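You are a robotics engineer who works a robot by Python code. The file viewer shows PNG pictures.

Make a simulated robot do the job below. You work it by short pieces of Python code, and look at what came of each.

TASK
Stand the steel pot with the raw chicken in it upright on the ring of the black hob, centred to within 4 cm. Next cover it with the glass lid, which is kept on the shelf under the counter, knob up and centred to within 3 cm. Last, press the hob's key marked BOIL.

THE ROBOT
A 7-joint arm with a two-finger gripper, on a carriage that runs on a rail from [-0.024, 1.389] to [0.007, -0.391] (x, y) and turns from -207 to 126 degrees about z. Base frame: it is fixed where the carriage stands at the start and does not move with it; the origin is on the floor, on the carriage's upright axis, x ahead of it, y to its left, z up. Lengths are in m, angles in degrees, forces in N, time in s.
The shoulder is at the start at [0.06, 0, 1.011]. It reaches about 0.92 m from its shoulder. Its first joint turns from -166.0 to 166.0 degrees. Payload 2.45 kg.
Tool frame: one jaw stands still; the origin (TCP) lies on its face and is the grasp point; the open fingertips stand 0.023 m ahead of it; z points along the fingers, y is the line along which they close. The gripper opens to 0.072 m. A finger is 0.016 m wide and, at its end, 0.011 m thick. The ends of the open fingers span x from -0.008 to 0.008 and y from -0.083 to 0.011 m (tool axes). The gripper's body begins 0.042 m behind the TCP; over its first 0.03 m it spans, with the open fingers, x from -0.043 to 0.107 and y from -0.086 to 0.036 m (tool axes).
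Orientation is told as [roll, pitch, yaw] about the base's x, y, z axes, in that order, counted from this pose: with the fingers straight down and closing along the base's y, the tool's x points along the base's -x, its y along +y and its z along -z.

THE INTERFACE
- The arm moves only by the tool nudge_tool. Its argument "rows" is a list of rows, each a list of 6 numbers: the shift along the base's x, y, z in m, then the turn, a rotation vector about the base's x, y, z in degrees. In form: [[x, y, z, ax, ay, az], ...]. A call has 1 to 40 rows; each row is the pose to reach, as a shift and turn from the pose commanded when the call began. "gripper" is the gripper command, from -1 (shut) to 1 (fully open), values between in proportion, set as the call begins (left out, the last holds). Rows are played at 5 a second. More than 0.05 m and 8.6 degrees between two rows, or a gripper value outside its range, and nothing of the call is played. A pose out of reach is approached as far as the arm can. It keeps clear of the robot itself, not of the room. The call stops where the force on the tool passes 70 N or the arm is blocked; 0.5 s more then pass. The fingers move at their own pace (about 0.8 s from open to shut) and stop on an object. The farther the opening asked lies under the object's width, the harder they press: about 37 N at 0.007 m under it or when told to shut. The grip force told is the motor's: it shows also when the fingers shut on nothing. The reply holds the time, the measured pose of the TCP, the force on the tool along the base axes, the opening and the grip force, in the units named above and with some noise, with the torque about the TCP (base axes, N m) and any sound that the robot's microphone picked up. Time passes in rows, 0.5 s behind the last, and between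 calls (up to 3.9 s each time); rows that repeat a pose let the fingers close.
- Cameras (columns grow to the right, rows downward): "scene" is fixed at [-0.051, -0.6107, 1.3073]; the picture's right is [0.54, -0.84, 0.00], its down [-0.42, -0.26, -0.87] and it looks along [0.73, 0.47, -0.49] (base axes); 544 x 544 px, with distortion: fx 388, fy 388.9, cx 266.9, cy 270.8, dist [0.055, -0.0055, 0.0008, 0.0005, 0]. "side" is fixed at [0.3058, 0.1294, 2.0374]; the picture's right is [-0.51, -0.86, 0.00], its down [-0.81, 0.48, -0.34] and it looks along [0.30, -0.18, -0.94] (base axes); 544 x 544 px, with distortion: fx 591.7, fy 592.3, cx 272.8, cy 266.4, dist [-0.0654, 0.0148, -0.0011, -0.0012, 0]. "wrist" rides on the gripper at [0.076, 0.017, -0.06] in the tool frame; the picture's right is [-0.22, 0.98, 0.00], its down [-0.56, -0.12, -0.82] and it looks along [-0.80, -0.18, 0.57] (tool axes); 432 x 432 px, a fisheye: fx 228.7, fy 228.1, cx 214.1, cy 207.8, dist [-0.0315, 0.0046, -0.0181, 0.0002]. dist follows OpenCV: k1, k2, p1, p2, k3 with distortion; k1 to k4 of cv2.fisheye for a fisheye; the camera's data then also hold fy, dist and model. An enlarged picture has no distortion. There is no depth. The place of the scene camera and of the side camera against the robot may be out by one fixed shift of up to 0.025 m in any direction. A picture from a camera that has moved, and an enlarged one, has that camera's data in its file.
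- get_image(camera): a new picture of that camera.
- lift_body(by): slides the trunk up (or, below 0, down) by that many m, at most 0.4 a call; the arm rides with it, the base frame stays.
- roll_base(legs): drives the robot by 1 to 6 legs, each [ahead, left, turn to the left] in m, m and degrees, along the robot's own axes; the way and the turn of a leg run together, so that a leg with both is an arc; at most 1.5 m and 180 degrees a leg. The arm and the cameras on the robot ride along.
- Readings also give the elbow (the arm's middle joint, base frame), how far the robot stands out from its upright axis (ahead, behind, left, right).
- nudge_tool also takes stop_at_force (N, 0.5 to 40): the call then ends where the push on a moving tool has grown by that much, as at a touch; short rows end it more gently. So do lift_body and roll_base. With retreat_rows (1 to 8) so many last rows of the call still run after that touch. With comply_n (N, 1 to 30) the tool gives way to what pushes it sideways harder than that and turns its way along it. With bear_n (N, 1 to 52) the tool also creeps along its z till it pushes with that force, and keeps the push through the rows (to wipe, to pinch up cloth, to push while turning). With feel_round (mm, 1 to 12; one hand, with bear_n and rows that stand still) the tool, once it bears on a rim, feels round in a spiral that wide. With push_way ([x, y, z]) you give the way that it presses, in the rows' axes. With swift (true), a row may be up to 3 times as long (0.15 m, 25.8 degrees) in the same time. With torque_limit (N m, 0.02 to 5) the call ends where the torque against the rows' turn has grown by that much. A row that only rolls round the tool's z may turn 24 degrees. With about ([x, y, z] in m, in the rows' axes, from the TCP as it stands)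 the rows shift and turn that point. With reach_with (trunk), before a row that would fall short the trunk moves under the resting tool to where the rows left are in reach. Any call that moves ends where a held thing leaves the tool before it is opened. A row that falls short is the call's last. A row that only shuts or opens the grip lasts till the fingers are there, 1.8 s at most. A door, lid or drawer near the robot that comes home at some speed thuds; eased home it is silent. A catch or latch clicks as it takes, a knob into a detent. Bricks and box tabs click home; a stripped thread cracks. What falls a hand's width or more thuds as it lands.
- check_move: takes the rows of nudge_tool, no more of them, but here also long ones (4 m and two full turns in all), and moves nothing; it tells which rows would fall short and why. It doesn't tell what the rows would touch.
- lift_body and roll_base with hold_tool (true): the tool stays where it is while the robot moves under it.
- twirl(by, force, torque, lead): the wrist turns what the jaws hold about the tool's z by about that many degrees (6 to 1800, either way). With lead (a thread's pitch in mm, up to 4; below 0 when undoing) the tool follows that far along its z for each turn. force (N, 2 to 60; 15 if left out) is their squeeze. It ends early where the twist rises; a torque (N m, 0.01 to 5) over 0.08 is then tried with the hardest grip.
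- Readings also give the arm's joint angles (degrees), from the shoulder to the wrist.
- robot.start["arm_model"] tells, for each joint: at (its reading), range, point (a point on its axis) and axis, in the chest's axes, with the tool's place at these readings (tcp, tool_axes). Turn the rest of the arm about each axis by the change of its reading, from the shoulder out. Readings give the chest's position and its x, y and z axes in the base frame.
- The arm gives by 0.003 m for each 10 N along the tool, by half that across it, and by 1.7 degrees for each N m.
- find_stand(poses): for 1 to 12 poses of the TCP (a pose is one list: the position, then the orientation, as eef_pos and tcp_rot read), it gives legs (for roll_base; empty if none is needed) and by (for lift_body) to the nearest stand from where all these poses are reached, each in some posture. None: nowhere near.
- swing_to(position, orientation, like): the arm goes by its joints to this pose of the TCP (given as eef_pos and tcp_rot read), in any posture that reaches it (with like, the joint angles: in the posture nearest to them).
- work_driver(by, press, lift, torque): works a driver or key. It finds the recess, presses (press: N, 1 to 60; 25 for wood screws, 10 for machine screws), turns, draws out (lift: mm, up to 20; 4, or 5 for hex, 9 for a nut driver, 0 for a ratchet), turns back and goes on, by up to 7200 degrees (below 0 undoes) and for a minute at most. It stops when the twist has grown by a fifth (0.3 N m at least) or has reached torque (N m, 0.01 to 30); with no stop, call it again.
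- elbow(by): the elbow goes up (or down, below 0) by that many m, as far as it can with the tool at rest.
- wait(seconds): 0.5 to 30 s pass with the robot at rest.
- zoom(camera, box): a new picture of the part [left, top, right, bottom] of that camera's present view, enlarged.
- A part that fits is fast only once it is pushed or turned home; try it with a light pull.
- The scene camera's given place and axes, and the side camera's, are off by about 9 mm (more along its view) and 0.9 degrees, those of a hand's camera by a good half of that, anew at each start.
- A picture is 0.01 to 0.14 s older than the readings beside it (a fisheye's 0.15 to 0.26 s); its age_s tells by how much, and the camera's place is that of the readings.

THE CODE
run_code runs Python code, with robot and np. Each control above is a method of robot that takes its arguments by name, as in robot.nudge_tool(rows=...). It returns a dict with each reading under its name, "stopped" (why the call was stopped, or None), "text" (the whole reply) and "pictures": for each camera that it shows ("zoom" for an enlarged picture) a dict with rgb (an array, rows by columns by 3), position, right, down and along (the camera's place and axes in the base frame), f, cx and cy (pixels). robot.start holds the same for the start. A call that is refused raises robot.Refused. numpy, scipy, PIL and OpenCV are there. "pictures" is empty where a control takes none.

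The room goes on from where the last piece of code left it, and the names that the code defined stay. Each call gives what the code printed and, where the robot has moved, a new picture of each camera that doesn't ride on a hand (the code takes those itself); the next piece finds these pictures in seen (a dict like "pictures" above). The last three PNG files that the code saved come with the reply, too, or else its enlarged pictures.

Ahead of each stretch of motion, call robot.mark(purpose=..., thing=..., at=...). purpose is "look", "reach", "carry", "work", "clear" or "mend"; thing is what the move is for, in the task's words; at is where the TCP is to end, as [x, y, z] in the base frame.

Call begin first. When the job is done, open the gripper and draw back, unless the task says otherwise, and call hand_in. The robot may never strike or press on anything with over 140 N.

Request:
begin()

```text
The code runs in /workdir/runs/start0.
time: 0.0
eef_pos: [0.3205, -0.3491, 1.134]
tcp_rot: [0.1, 0.0, 0.0]
wrist_force: [0.3, 1.0, -0.1]
wrist_torque: [0.02, 0.02, 0.04]
grip_width: 0.0723
grip_force: 0.1
joint angles: [67.5, 12.3, 17.2, 99.9, -27.0, 81.0, -72.3]
elbow: [0.1175, -0.111, 1.3996]
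trunk travel left (down, up): [-0.494, 0.096]
robot x, y, heading: [-0.0016, 0.0035, -0.0]
stands out: [0.381, 0.228, 1.601, 0.603]
chest position: [-0.0008, 0.0005, 1.0109]
chest axes: [[1.0, 0.0, 0.0], [0.0, 1.0, 0.0], [0.0, 0.0, 1.0]]
at 0 s; pictures: scene, side
```

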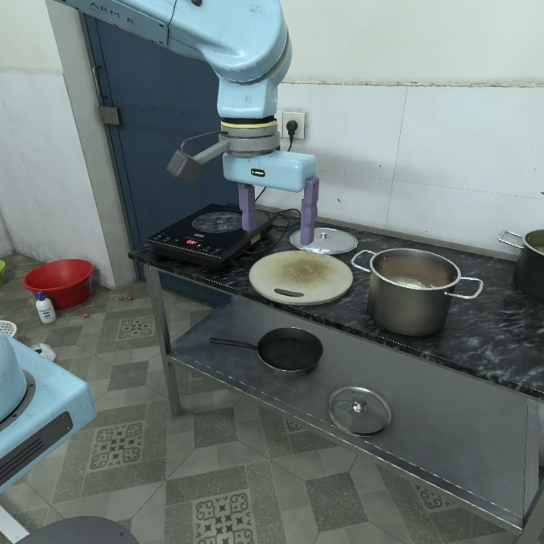

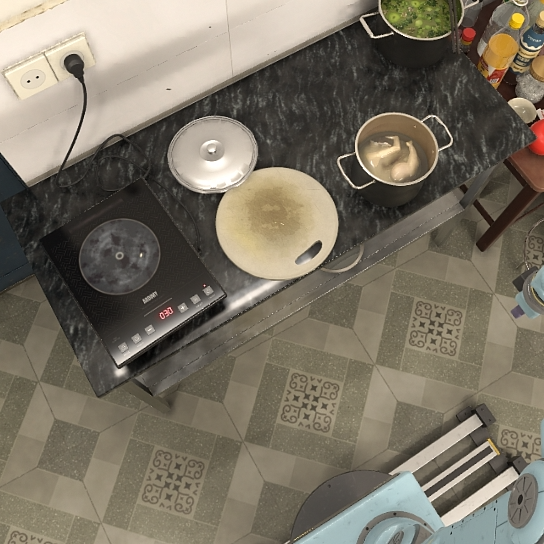

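```python
import json
from PIL import Image
s=robot.start
for k,v in s.items():
    if k!='pictures': print(k, v)
for c,p in s['pictures'].items():
    print(c,{k:v for k,v in p.items() if k!='rgb'})
def zoom(cam,box,name):
    r=robot.zoom(camera=cam,box=box)
    p=r['pictures']['zoom']
    Image.fromarray(p['rgb']).save(name+'.png')
    return p
z1=zoom('side',[325,90,465,230],'z1')
z2=zoom('scene',[340,215,490,365],'z2')
z3=zoom('scene',[310,360,410,460],'z3')
print({k:v for k,v in z1.items() if k!='rgb'}, z1['rgb'].shape)
```

```text
stopped None
text time: 0.0
eef_pos: [0.3205, -0.3491, 1.134]
tcp_rot: [0.1, 0.0, 0.0]
wrist_force: [0.3, 1.0, -0.1]
wrist_torque: [0.02, 0.02, 0.04]
grip_width: 0.0723
grip_force: 0.1
joint angles: [67.5, 12.3, 17.2, 99.9, -27.0, 81.0, -72.3]
elbow: [0.1175, -0.111, 1.3996]
trunk travel left (down, up): [-0.494, 0.096]
robot x, y, heading: [-0.0016, 0.0035, -0.0]
stands out: [0.381, 0.228, 1.601, 0.603]
chest position: [-0.0008, 0.0005, 1.0109]
chest axes: [[1.0, 0.0, 0.0], [0.0, 1.0, 0.0], [0.0, 0.0, 1.0]]
time 0.0
eef_pos [0.3205, -0.3491, 1.134]
tcp_rot [0.1, 0.0, 0.0]
wrist_force [0.3, 1.0, -0.1]
wrist_torque [0.02, 0.02, 0.04]
grip_width 0.0723
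grip_force 0.1
joint angles [67.5, 12.3, 17.2, 99.9, -27.0, 81.0, -72.3]
elbow [0.1175, -0.111, 1.3996]
trunk travel left (down, up) [-0.494, 0.096]
robot x, y, heading [-0.0016, 0.0035, -0.0]
stands out [0.381, 0.228, 1.601, 0.603]
chest position [-0.0008, 0.0005, 1.0109]
chest axes [[1.0, 0.0, 0.0], [0.0, 1.0, 0.0], [0.0, 0.0, 1.0]]
arm_model {'at': [67.53, 12.29, 17.22, 99.85, -27.0, 80.97, -72.35], 'range': [[-164.0, 164.0], [-84.0, 118.0], [-147.0, 147.0], [2.0, 147.0], [-164.0, 164.0], [-164.0, 164.0], [-172.0, 172.0]], 'point': [[0.06, 0.0, -0.1684], [0.06, 0.0, 0.0], [0.0699, -0.0239, 0.119], [0.1172, -0.1085, 0.3888], [0.1873, -0.1939, 0.3862], [0.3211, -0.3492, 0.3052], [0.3211, -0.3492, 0.2352]], 'axis': [[0.0, 0.0, -1.0], [0.9241, 0.3823, 0.0], [0.0814, -0.1967, 0.9771], [0.7721, 0.6324, 0.063], [0.6071, -0.7045, -0.3676], [0.8254, 0.2622, -0.5], [0.0002, -0.0002, -1.0]], 'slides': [False, False, False, False, False, False, False], 'tcp': [0.3212, -0.3492, 0.1236], 'tool_axes': [[-1.0, 0.0004, -0.0002], [0.0004, 1.0, -0.0002], [0.0002, -0.0002, -1.0]]}
scene {'position': array([-0.051 , -0.6107,  1.3073]), 'right': array([ 0.5354, -0.8446,  0.    ]), 'down': array([-0.4165, -0.2641, -0.8699]), 'along': array([ 0.7347,  0.4658, -0.4932]), 'f': 388.0, 'cx': 266.9, 'cy': 270.8, 'fy': 388.9, 'dist': array([ 0.055 , -0.0055,  0.0008,  0.0005,  0.    ]), 'model': 'radial', 'age_s': 0.038}
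wrist {'position': array([ 0.2448, -0.3319,  1.1944]), 'right': array([ 2.190e-01,  9.758e-01, -2.000e-04]), 'down': array([ 0.5598, -0.1254,  0.8191]), 'along': array([ 0.7992, -0.1794, -0.5736]), 'f': 228.7, 'cx': 214.1, 'cy': 207.8, 'fy': 228.1, 'dist': array([-0.0315,  0.0046, -0.0181,  0.0002]), 'model': 'fisheye', 'age_s': 0.197}
side {'position': array([0.3058, 0.1294, 2.0374]), 'right': array([-0.5084, -0.8611,  0.    ]), 'down': array([-0.8084,  0.4774, -0.3443]), 'along': array([ 0.2965, -0.1751, -0.9389]), 'f': 591.7, 'cx': 272.8, 'cy': 266.4, 'fy': 592.3, 'dist': array([-0.0654,  0.0148, -0.0011, -0.0012,  0.    ]), 'model': 'radial', 'age_s': 0.029}
{'position': array([0.3058, 0.1294, 2.0374]), 'right': array([-0.5084, -0.8611,  0.    ]), 'down': array([-0.8084,  0.4774, -0.3443]), 'along': array([ 0.2965, -0.1751, -0.9389]), 'f': 2258.0, 'cx': -199.4, 'cy': 681.7, 'age_s': 0.029} (544, 544, 3)
at 0 s; pictures: z1.png, z2.png, z3.png
```

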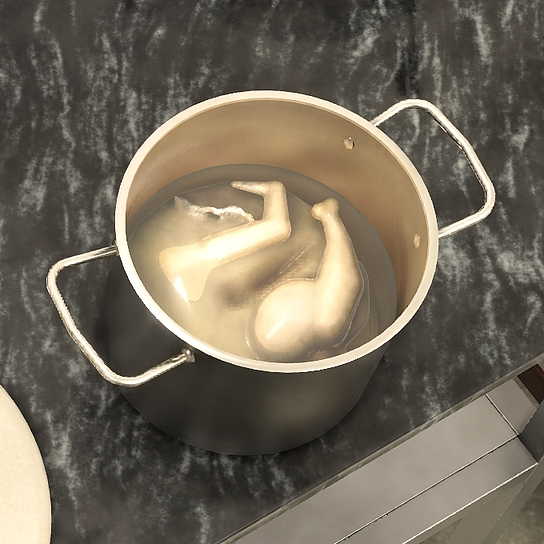

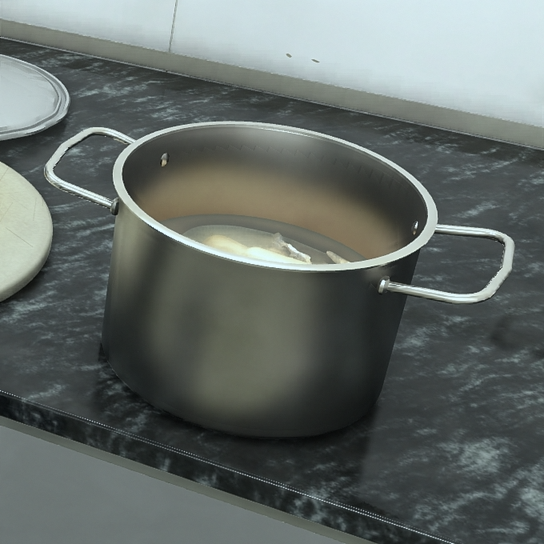

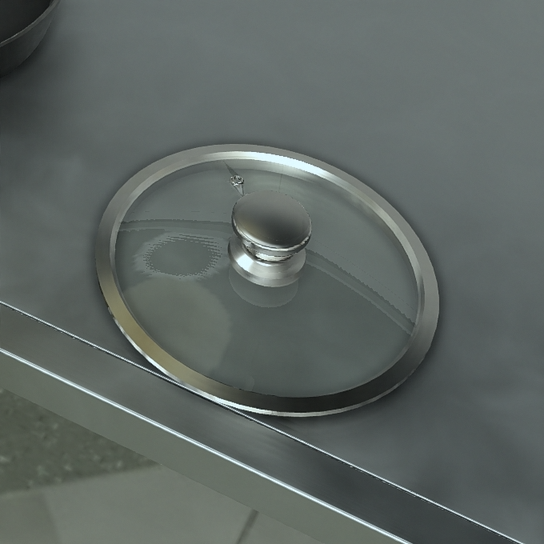

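```python
z4=zoom('side',[30,170,240,380],'z4')
z5=zoom('side',[110,260,230,380],'z5')
z6=zoom('scene',[135,170,285,320],'z6')
```

```text
at 0 s; pictures: z4.png, z5.png, z6.png
```

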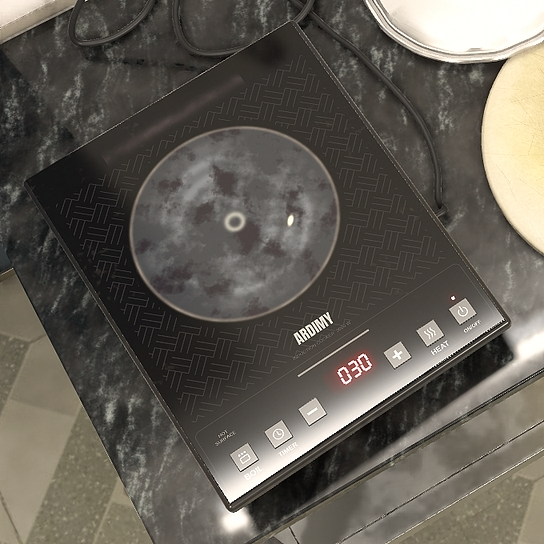

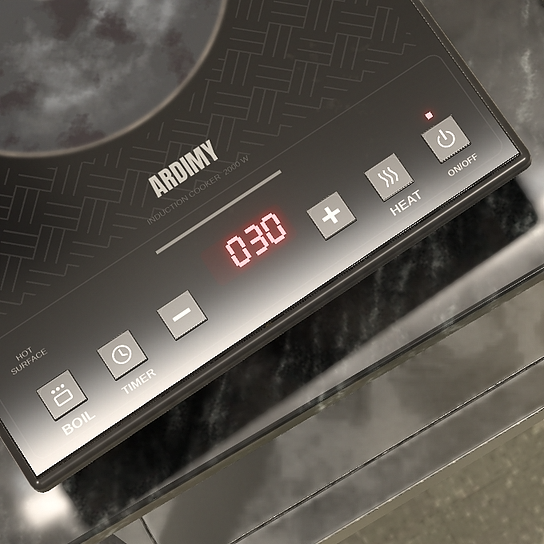

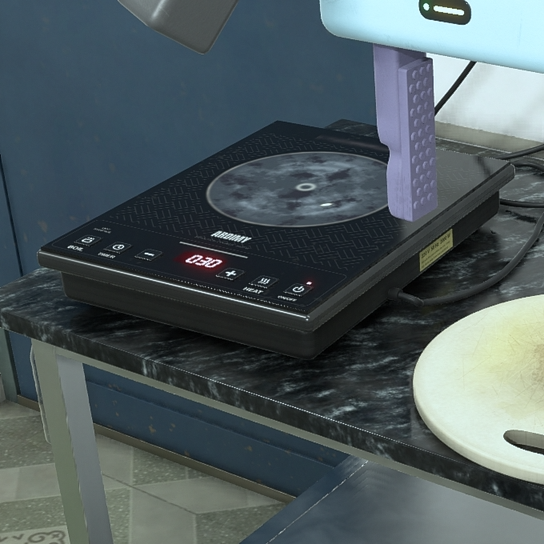

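```python
def pic(cam,name,scale=2):
    r=robot.get_image(camera=cam)
    p=r['pictures'][cam]
    im=Image.fromarray(p['rgb']); im=im.resize((im.width*scale,im.height*scale),Image.LANCZOS); im.save(name+'.png')
    return p
w0=pic('wrist','w0')
sc0=pic('scene','sc0'); sd0=pic('side','sd0')
```

```text
at 0 s; pictures: w0.png, sc0.png, sd0.png
```

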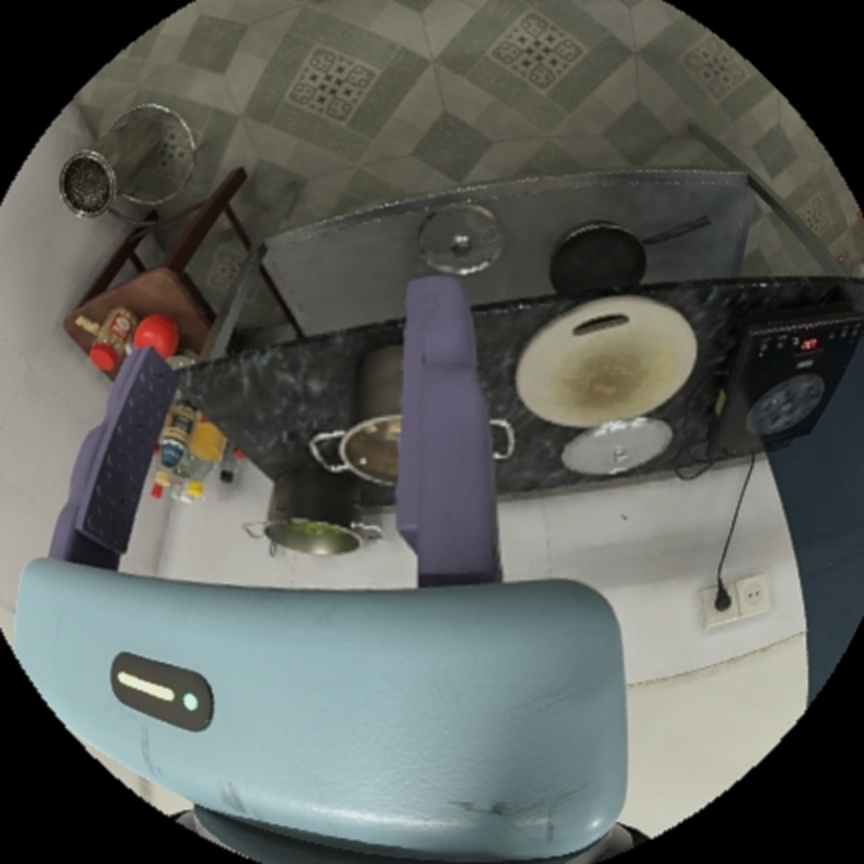

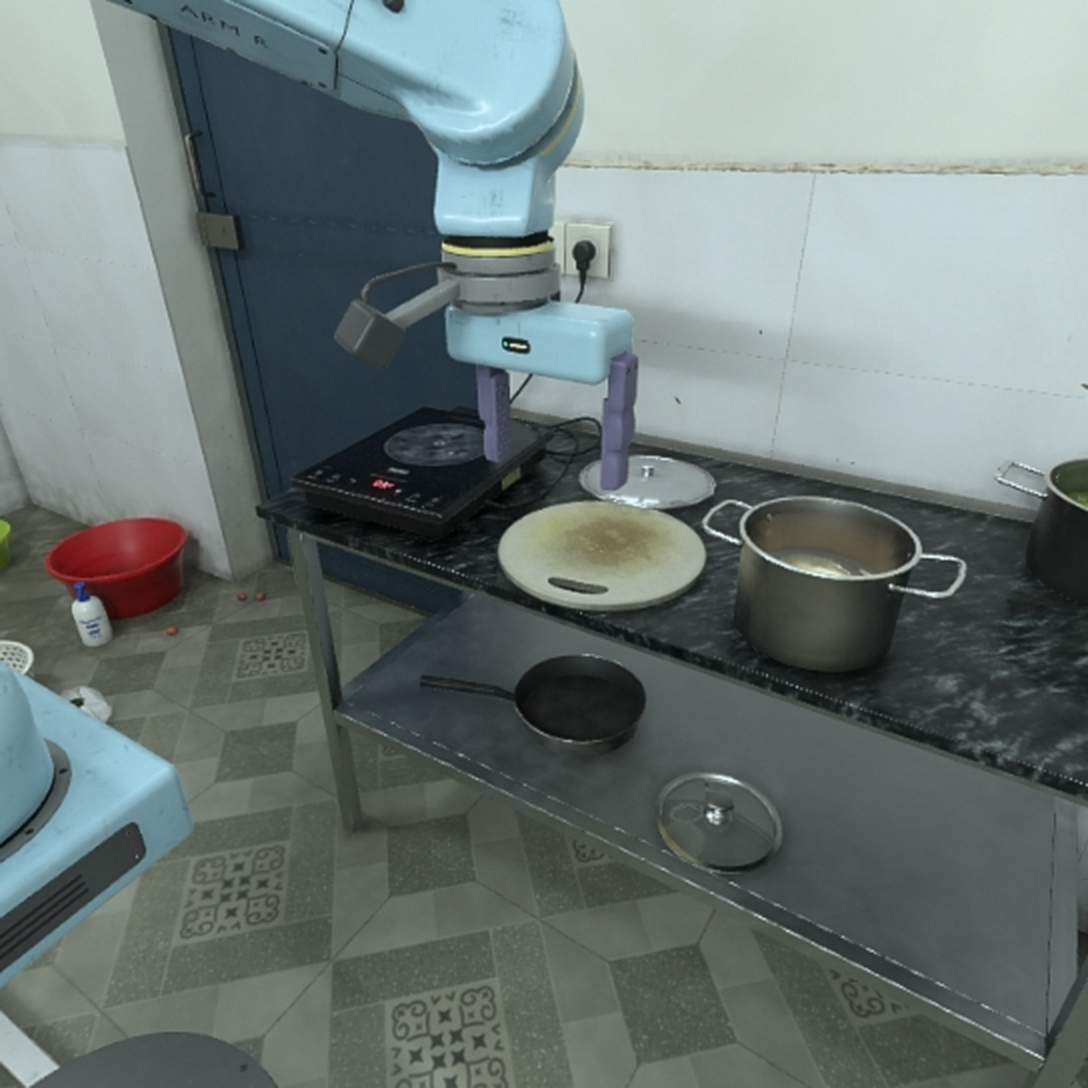

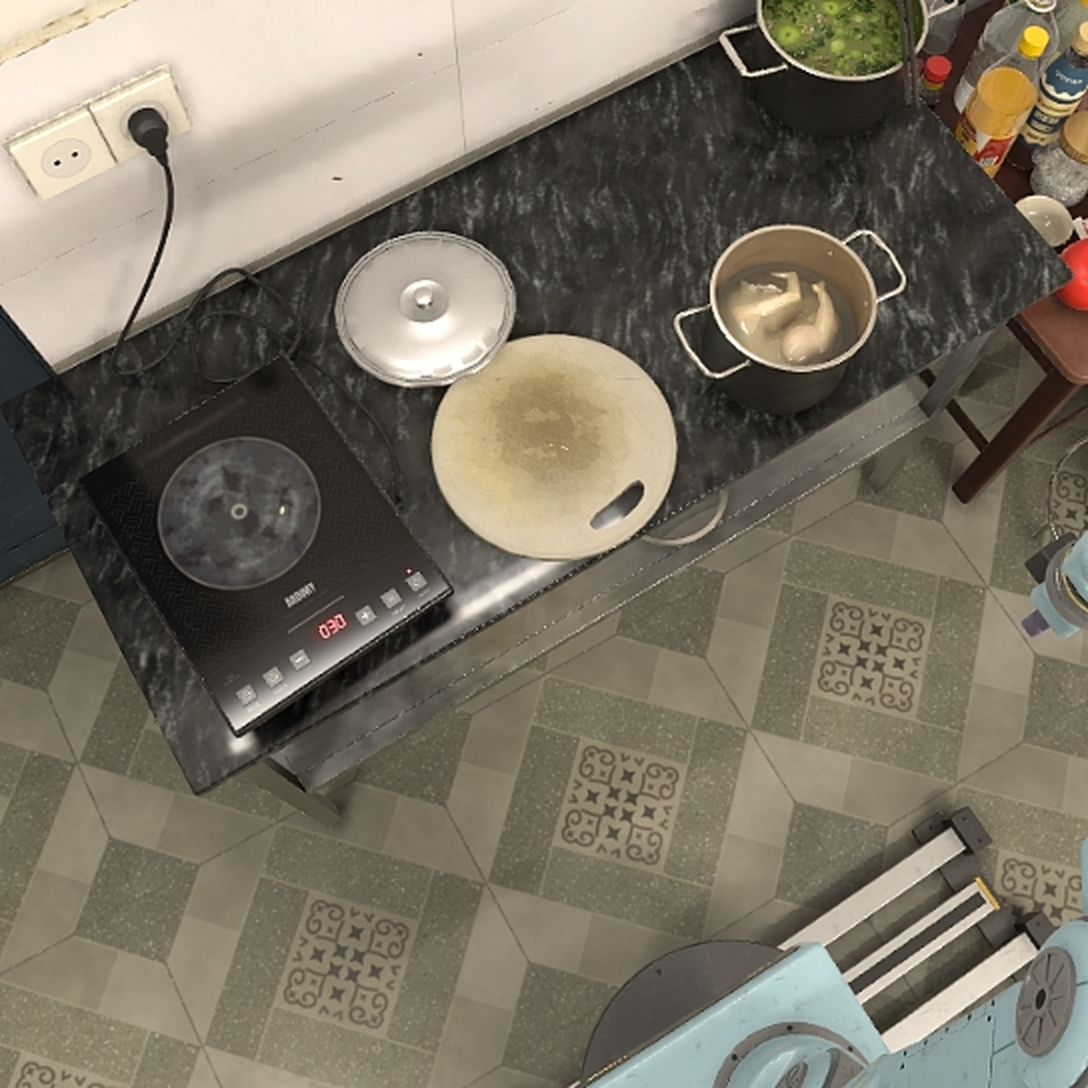

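```python
import cv2
from scipy.spatial.transform import Rotation as Rot
from scipy.optimize import least_squares
np.set_printoptions(precision=4,suppress=True,linewidth=160)
def KD(p):
    K=np.array([[p['f'],0,p['cx']],[0,p.get('fy',p['f']),p['cy']],[0,0,1.]])
    return K,np.array(p.get('dist',np.zeros(5)),float)
def ray(p,u,v):
    K,D=KD(p); pt=np.array([[[u,v]]],float)
    if p.get('model')=='fisheye':
        xd=(u-K[0,2])/K[0,0]; yd=(v-K[1,2])/K[1,1]; td=np.hypot(xd,yd); t=td
        for _ in range(30):
            f=t*(1+D[0]*t**2+D[1]*t**4+D[2]*t**6+D[3]*t**8)-td
            df=1+3*D[0]*t**2+5*D[1]*t**4+7*D[2]*t**6+9*D[3]*t**8
            t-=f/df
        c=np.array([np.sin(t)*xd/max(td,1e-9),np.sin(t)*yd/max(td,1e-9),np.cos(t)])
    else:
        n=cv2.undistortPoints(pt,K,D)[0,0]; c=np.array([n[0],n[1],1.])
    d=c[0]*np.array(p['right'])+c[1]*np.array(p['down'])+c[2]*np.array(p['along'])
    return np.array(p['position'],float),d/np.linalg.norm(d)
def proj(p,X):
    X=np.atleast_2d(X)-np.array(p['position'])
    c=np.stack([X@np.array(p['right']),X@np.array(p['down']),X@np.array(p['along'])],1)
    K,D=KD(p)
    if p.get('model')=='fisheye':
        r=np.hypot(c[:,0],c[:,1]); t=np.arctan2(r,c[:,2]); td=t*(1+D[0]*t**2+D[1]*t**4+D[2]*t**6+D[3]*t**8)
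        return np.stack([K[0,0]*td*c[:,0]/r+K[0,2],K[1,1]*td*c[:,1]/r+K[1,2]],1)
    return cv2.projectPoints(c,np.zeros(3),np.zeros(3),K,D)[0][:,0]
def tri(*obs):
    A=np.zeros((3,3));b=np.zeros(3);R=[]
    for p,u,v in obs:
        o,d=ray(p,u,v); M=np.eye(3)-np.outer(d,d); A+=M;b+=M@o;R.append((o,d))
    X=np.linalg.solve(A,b)
    return X,[round(float(np.linalg.norm(np.cross(X-o,d))),4) for o,d in R]
def onz(p,u,v,z):
    o,d=ray(p,u,v); return o+d*(z-o[2])/d[2]
print('hob centre',tri((z4,235,221.5),(z6,306,187)))
print('boil',tri((z5,62,395),(z6,87,241)))
print('onoff',tri((z5,446,139),(z6,298,289)))
print('rivet L',tri((z1,188,356),(z2,115,207)))
print('rivet in R1',tri((z1,349,143),(z2,415,228)))
print('steel lid knob',tri((sd0,212,149),(sc0,323.5,235)),tri((sd0,212,149),(sc0,323.5,235),(w0,310,228)))
print('glass lid knob',tri((z3,271,218),(w0,230.5,124)))
print('table corner',tri((sd0,97,397),(sc0,128,253.5)))
print('hob centre w',tri((z4,235,221.5),(z6,306,187),(w0,394,202)))
print(proj(sc0,[0.3205,-0.3491,1.134-0.023])*2, proj(sd0,[0.3205,-0.3491,1.134-0.023])*2)
```

```text
hob centre (array([0.8948, 0.1805, 0.8032]), [0.0027, 0.0027])
boil (array([0.7012, 0.2646, 0.8027]), [0.0024, 0.0024])
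onoff (array([0.7191, 0.0486, 0.8068]), [0.0023, 0.0023])
rivet L (array([ 0.7391, -0.3917,  0.8584]), [0.0019, 0.0019])
rivet in R1 (array([ 0.8102, -0.5579,  0.8597]), [0.0024, 0.0024])
steel lid knob (array([ 1.0473, -0.1353,  0.7728]), [0.0017, 0.0017]) (array([ 1.0445, -0.1315,  0.7763]), [0.0019, 0.0064, 0.0079])
glass lid knob (array([ 0.8065, -0.3908,  0.3741]), [0.0105, 0.0105])
table corner (array([0.6539, 0.37  , 0.7348]), [0.0037, 0.0037])
hob centre w (array([0.8857, 0.1841, 0.8123]), [0.0032, 0.0125, 0.015])
[[498.987  457.6197]] [[1038.7237  628.562 ]]
at 0 s; pictures: none, as the robot has not moved
```

```python
f1=zoom('scene',[225,160,325,260],'f1')
f2=zoom('side',[484,270,544,330],'f2')
f3=zoom('wrist',[20,110,260,350],'f3')
print({k:v for k,v in f3.items() if k!='rgb'})
T0=np.array([0.3205,-0.3491,1.134]); R0=np.diag([-1,1,-1.])
for n,pt in dict(a=[0.008,0,0.023],b=[-0.008,0,0.023],c=[0.008,0.011,0.023],d=[0.008,-0.072,0.023],e=[0.008,-0.083,0.023],f=[-0.008,-0.083,0.023],g=[-0.008,-0.072,0.023]).items():
    X=T0+R0@pt; print(n,pt,proj(f1,X),proj(f2,X),proj(f3,X))
```

```text
{'position': array([ 0.2448, -0.3319,  1.1944]), 'right': array([ 0.219 ,  0.9758, -0.0002]), 'down': array([ 0.5598, -0.1254,  0.8191]), 'along': array([ 0.7992, -0.1794, -0.5736]), 'f': 152.2, 'cx': 326.2, 'cy': 105.4, 'age_s': 0.197}
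a [0.008, 0, 0.023] [[113.5958 384.6511]] [[346.5756 432.7992]] [[323.3876  64.4515]]
b [-0.008, 0, 0.023] [[152.6756 361.4646]] [[292.0113 361.0875]] [[328.2194  80.4666]]
c [0.008, 0.011, 0.023] [[ 74.8089 374.4064]] [[299.8184 462.1179]] [[339.1861  61.6302]]
d [0.008, -0.072, 0.023] [[389.1795 457.4412]] [[648.0285 243.7752]] [[233.0341  80.5869]]
e [0.008, -0.083, 0.023] [[434.9235 469.5236]] [[693.3938 215.3292]] [[220.9441  82.7459]]
f [-0.008, -0.083, 0.023] [[469.0637 442.2089]] [[637.9552 145.7449]] [[235.1049  95.2012]]
g [-0.008, -0.072, 0.023] [[424.1017 430.7343]] [[592.7013 173.9145]] [[246.2261  93.4414]]
at 0 s; pictures: f1.png, f2.png, f3.png
```

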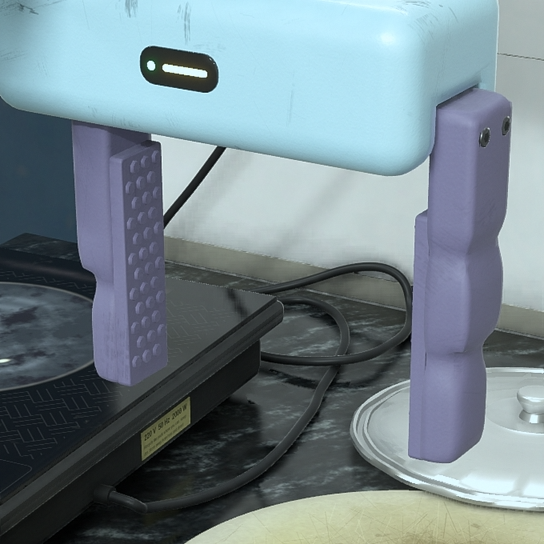

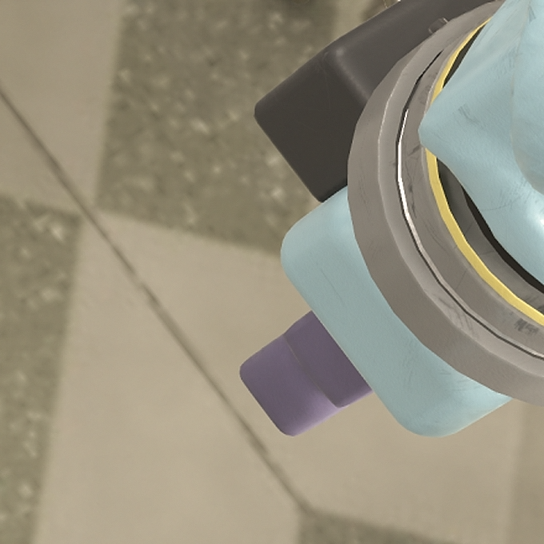

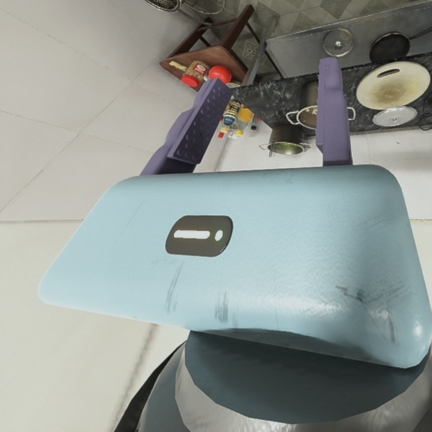

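```python
def zoom(cam,box,name,scale=1):
    r=robot.zoom(camera=cam,box=box)
    p=r['pictures']['zoom']
    im=Image.fromarray(p['rgb'])
    if scale!=1: im=im.resize((im.width*scale,im.height*scale),Image.LANCZOS)
    im.save(name+'.png')
    return p
g1=zoom('wrist',[185,80,275,170],'g1',2)
g2=zoom('wrist',[250,130,360,240],'g2',2)
g3=zoom('wrist',[350,140,432,222],'g3',2)
```

```text
at 0 s; pictures: g1.png, g2.png, g3.png
```

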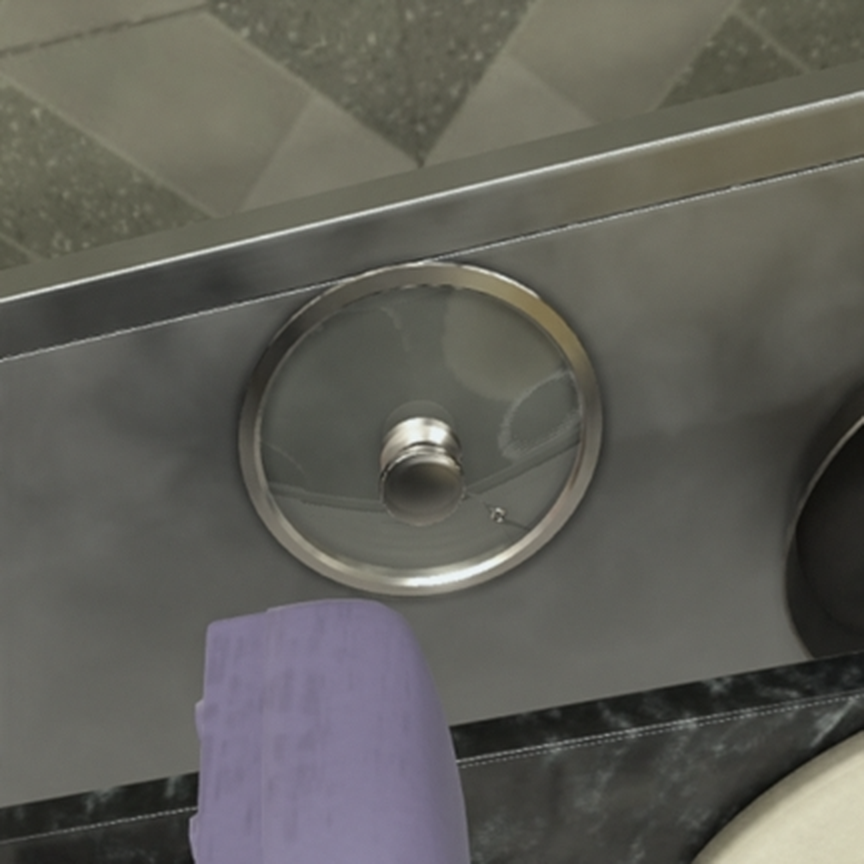

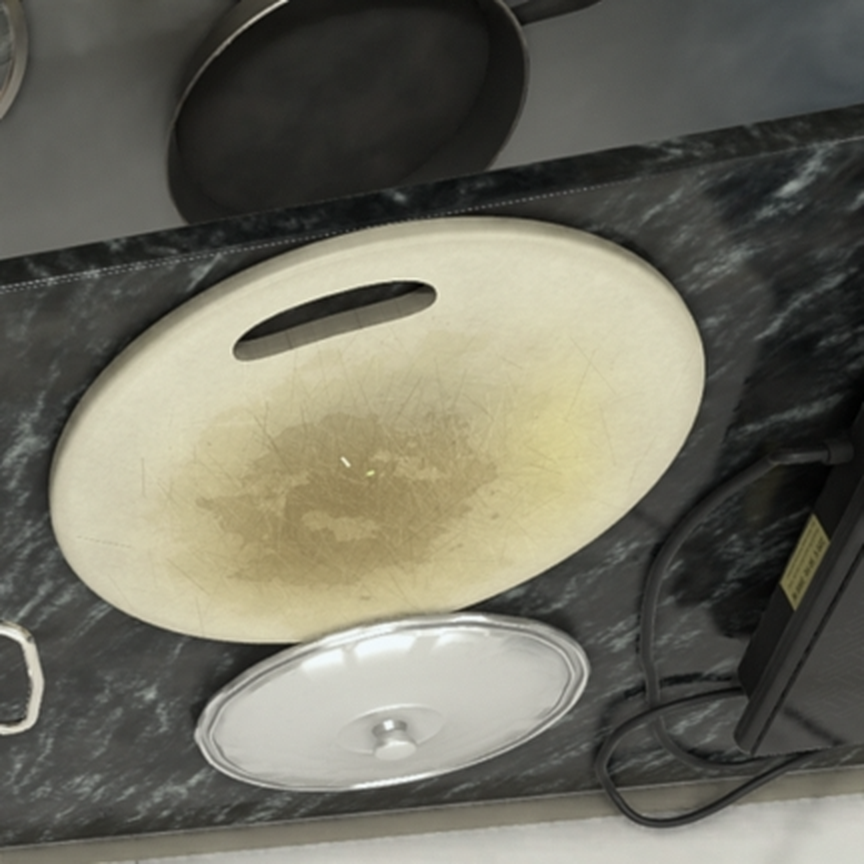

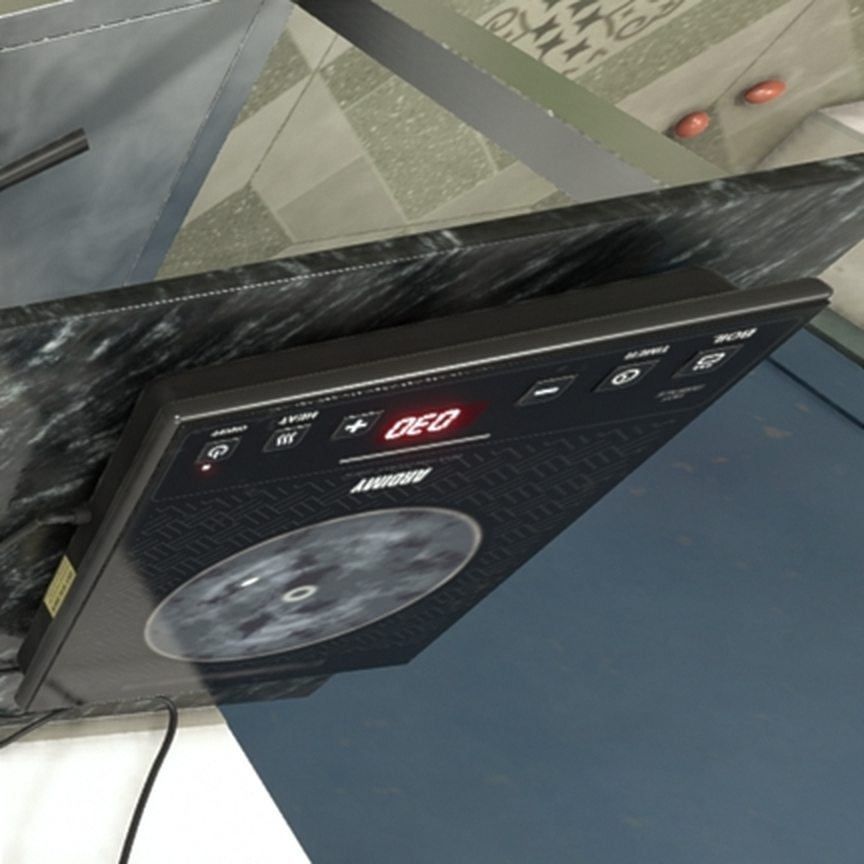

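```python
g4=zoom('wrist',[120,10,300,190],'g4',2)
g5=zoom('wrist',[50,155,210,315],'g5',2)
g6=zoom('scene',[230,190,380,340],'g6',2)
```

```text
at 0 s; pictures: g4.png, g5.png, g6.png
```

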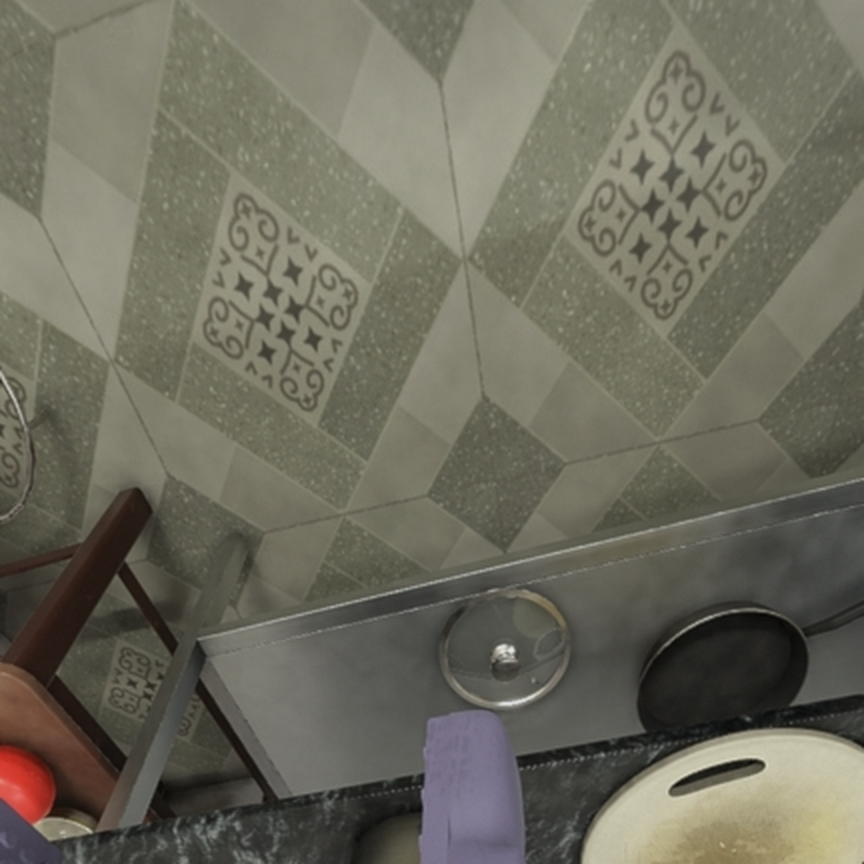

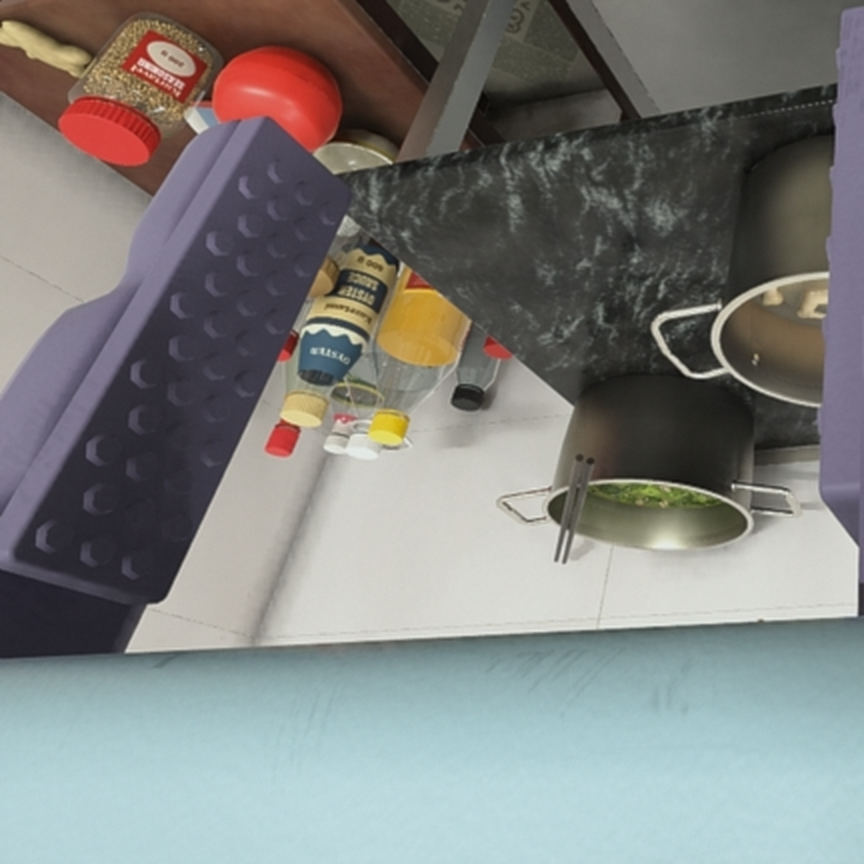

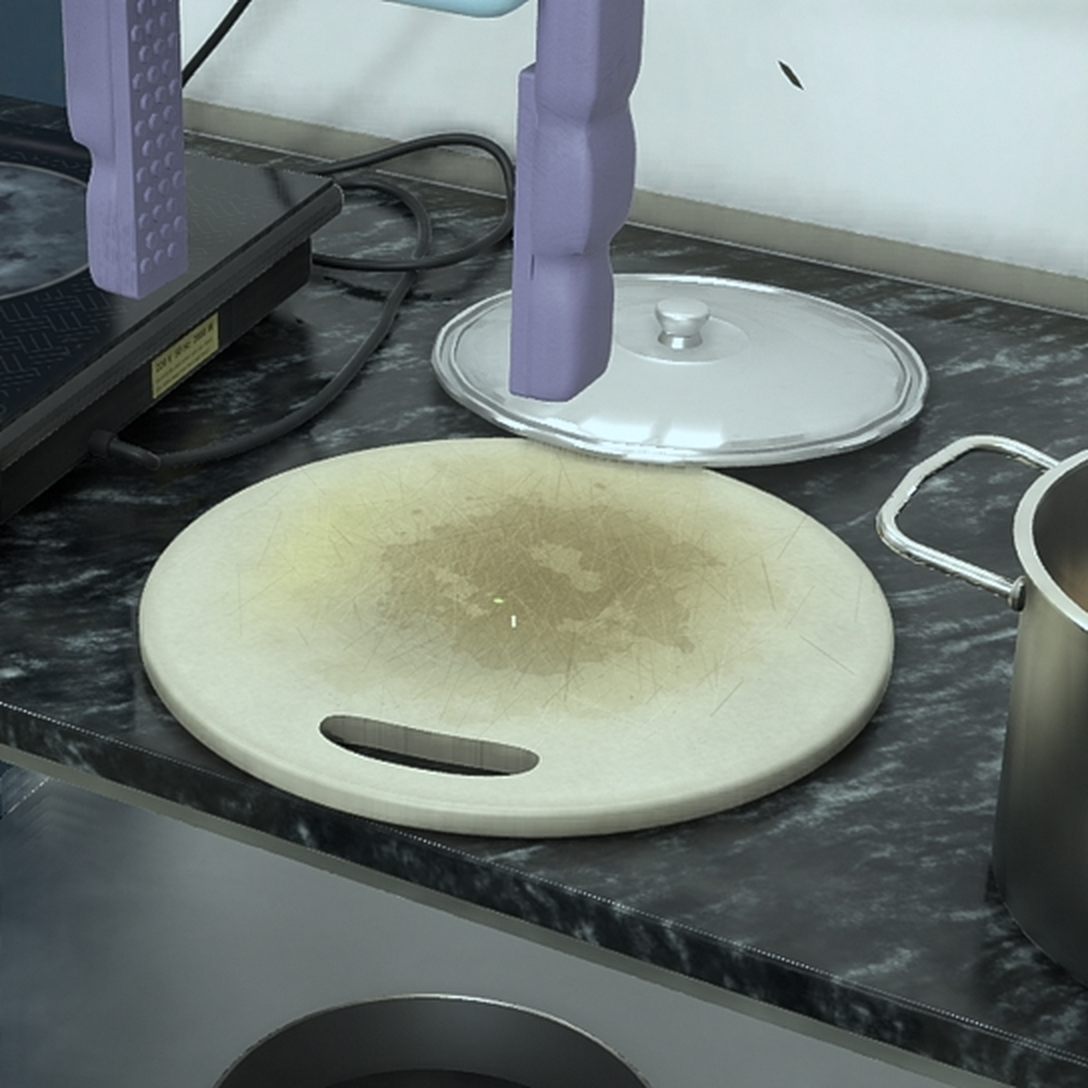

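```python
g7=zoom('side',[160,110,340,290],'g7',2)
g8=zoom('side',[250,260,480,490],'g8',2)
g9=zoom('scene',[70,300,314,544],'g9',2)
```

```text
at 0 s; pictures: g7.png, g8.png, g9.png
```

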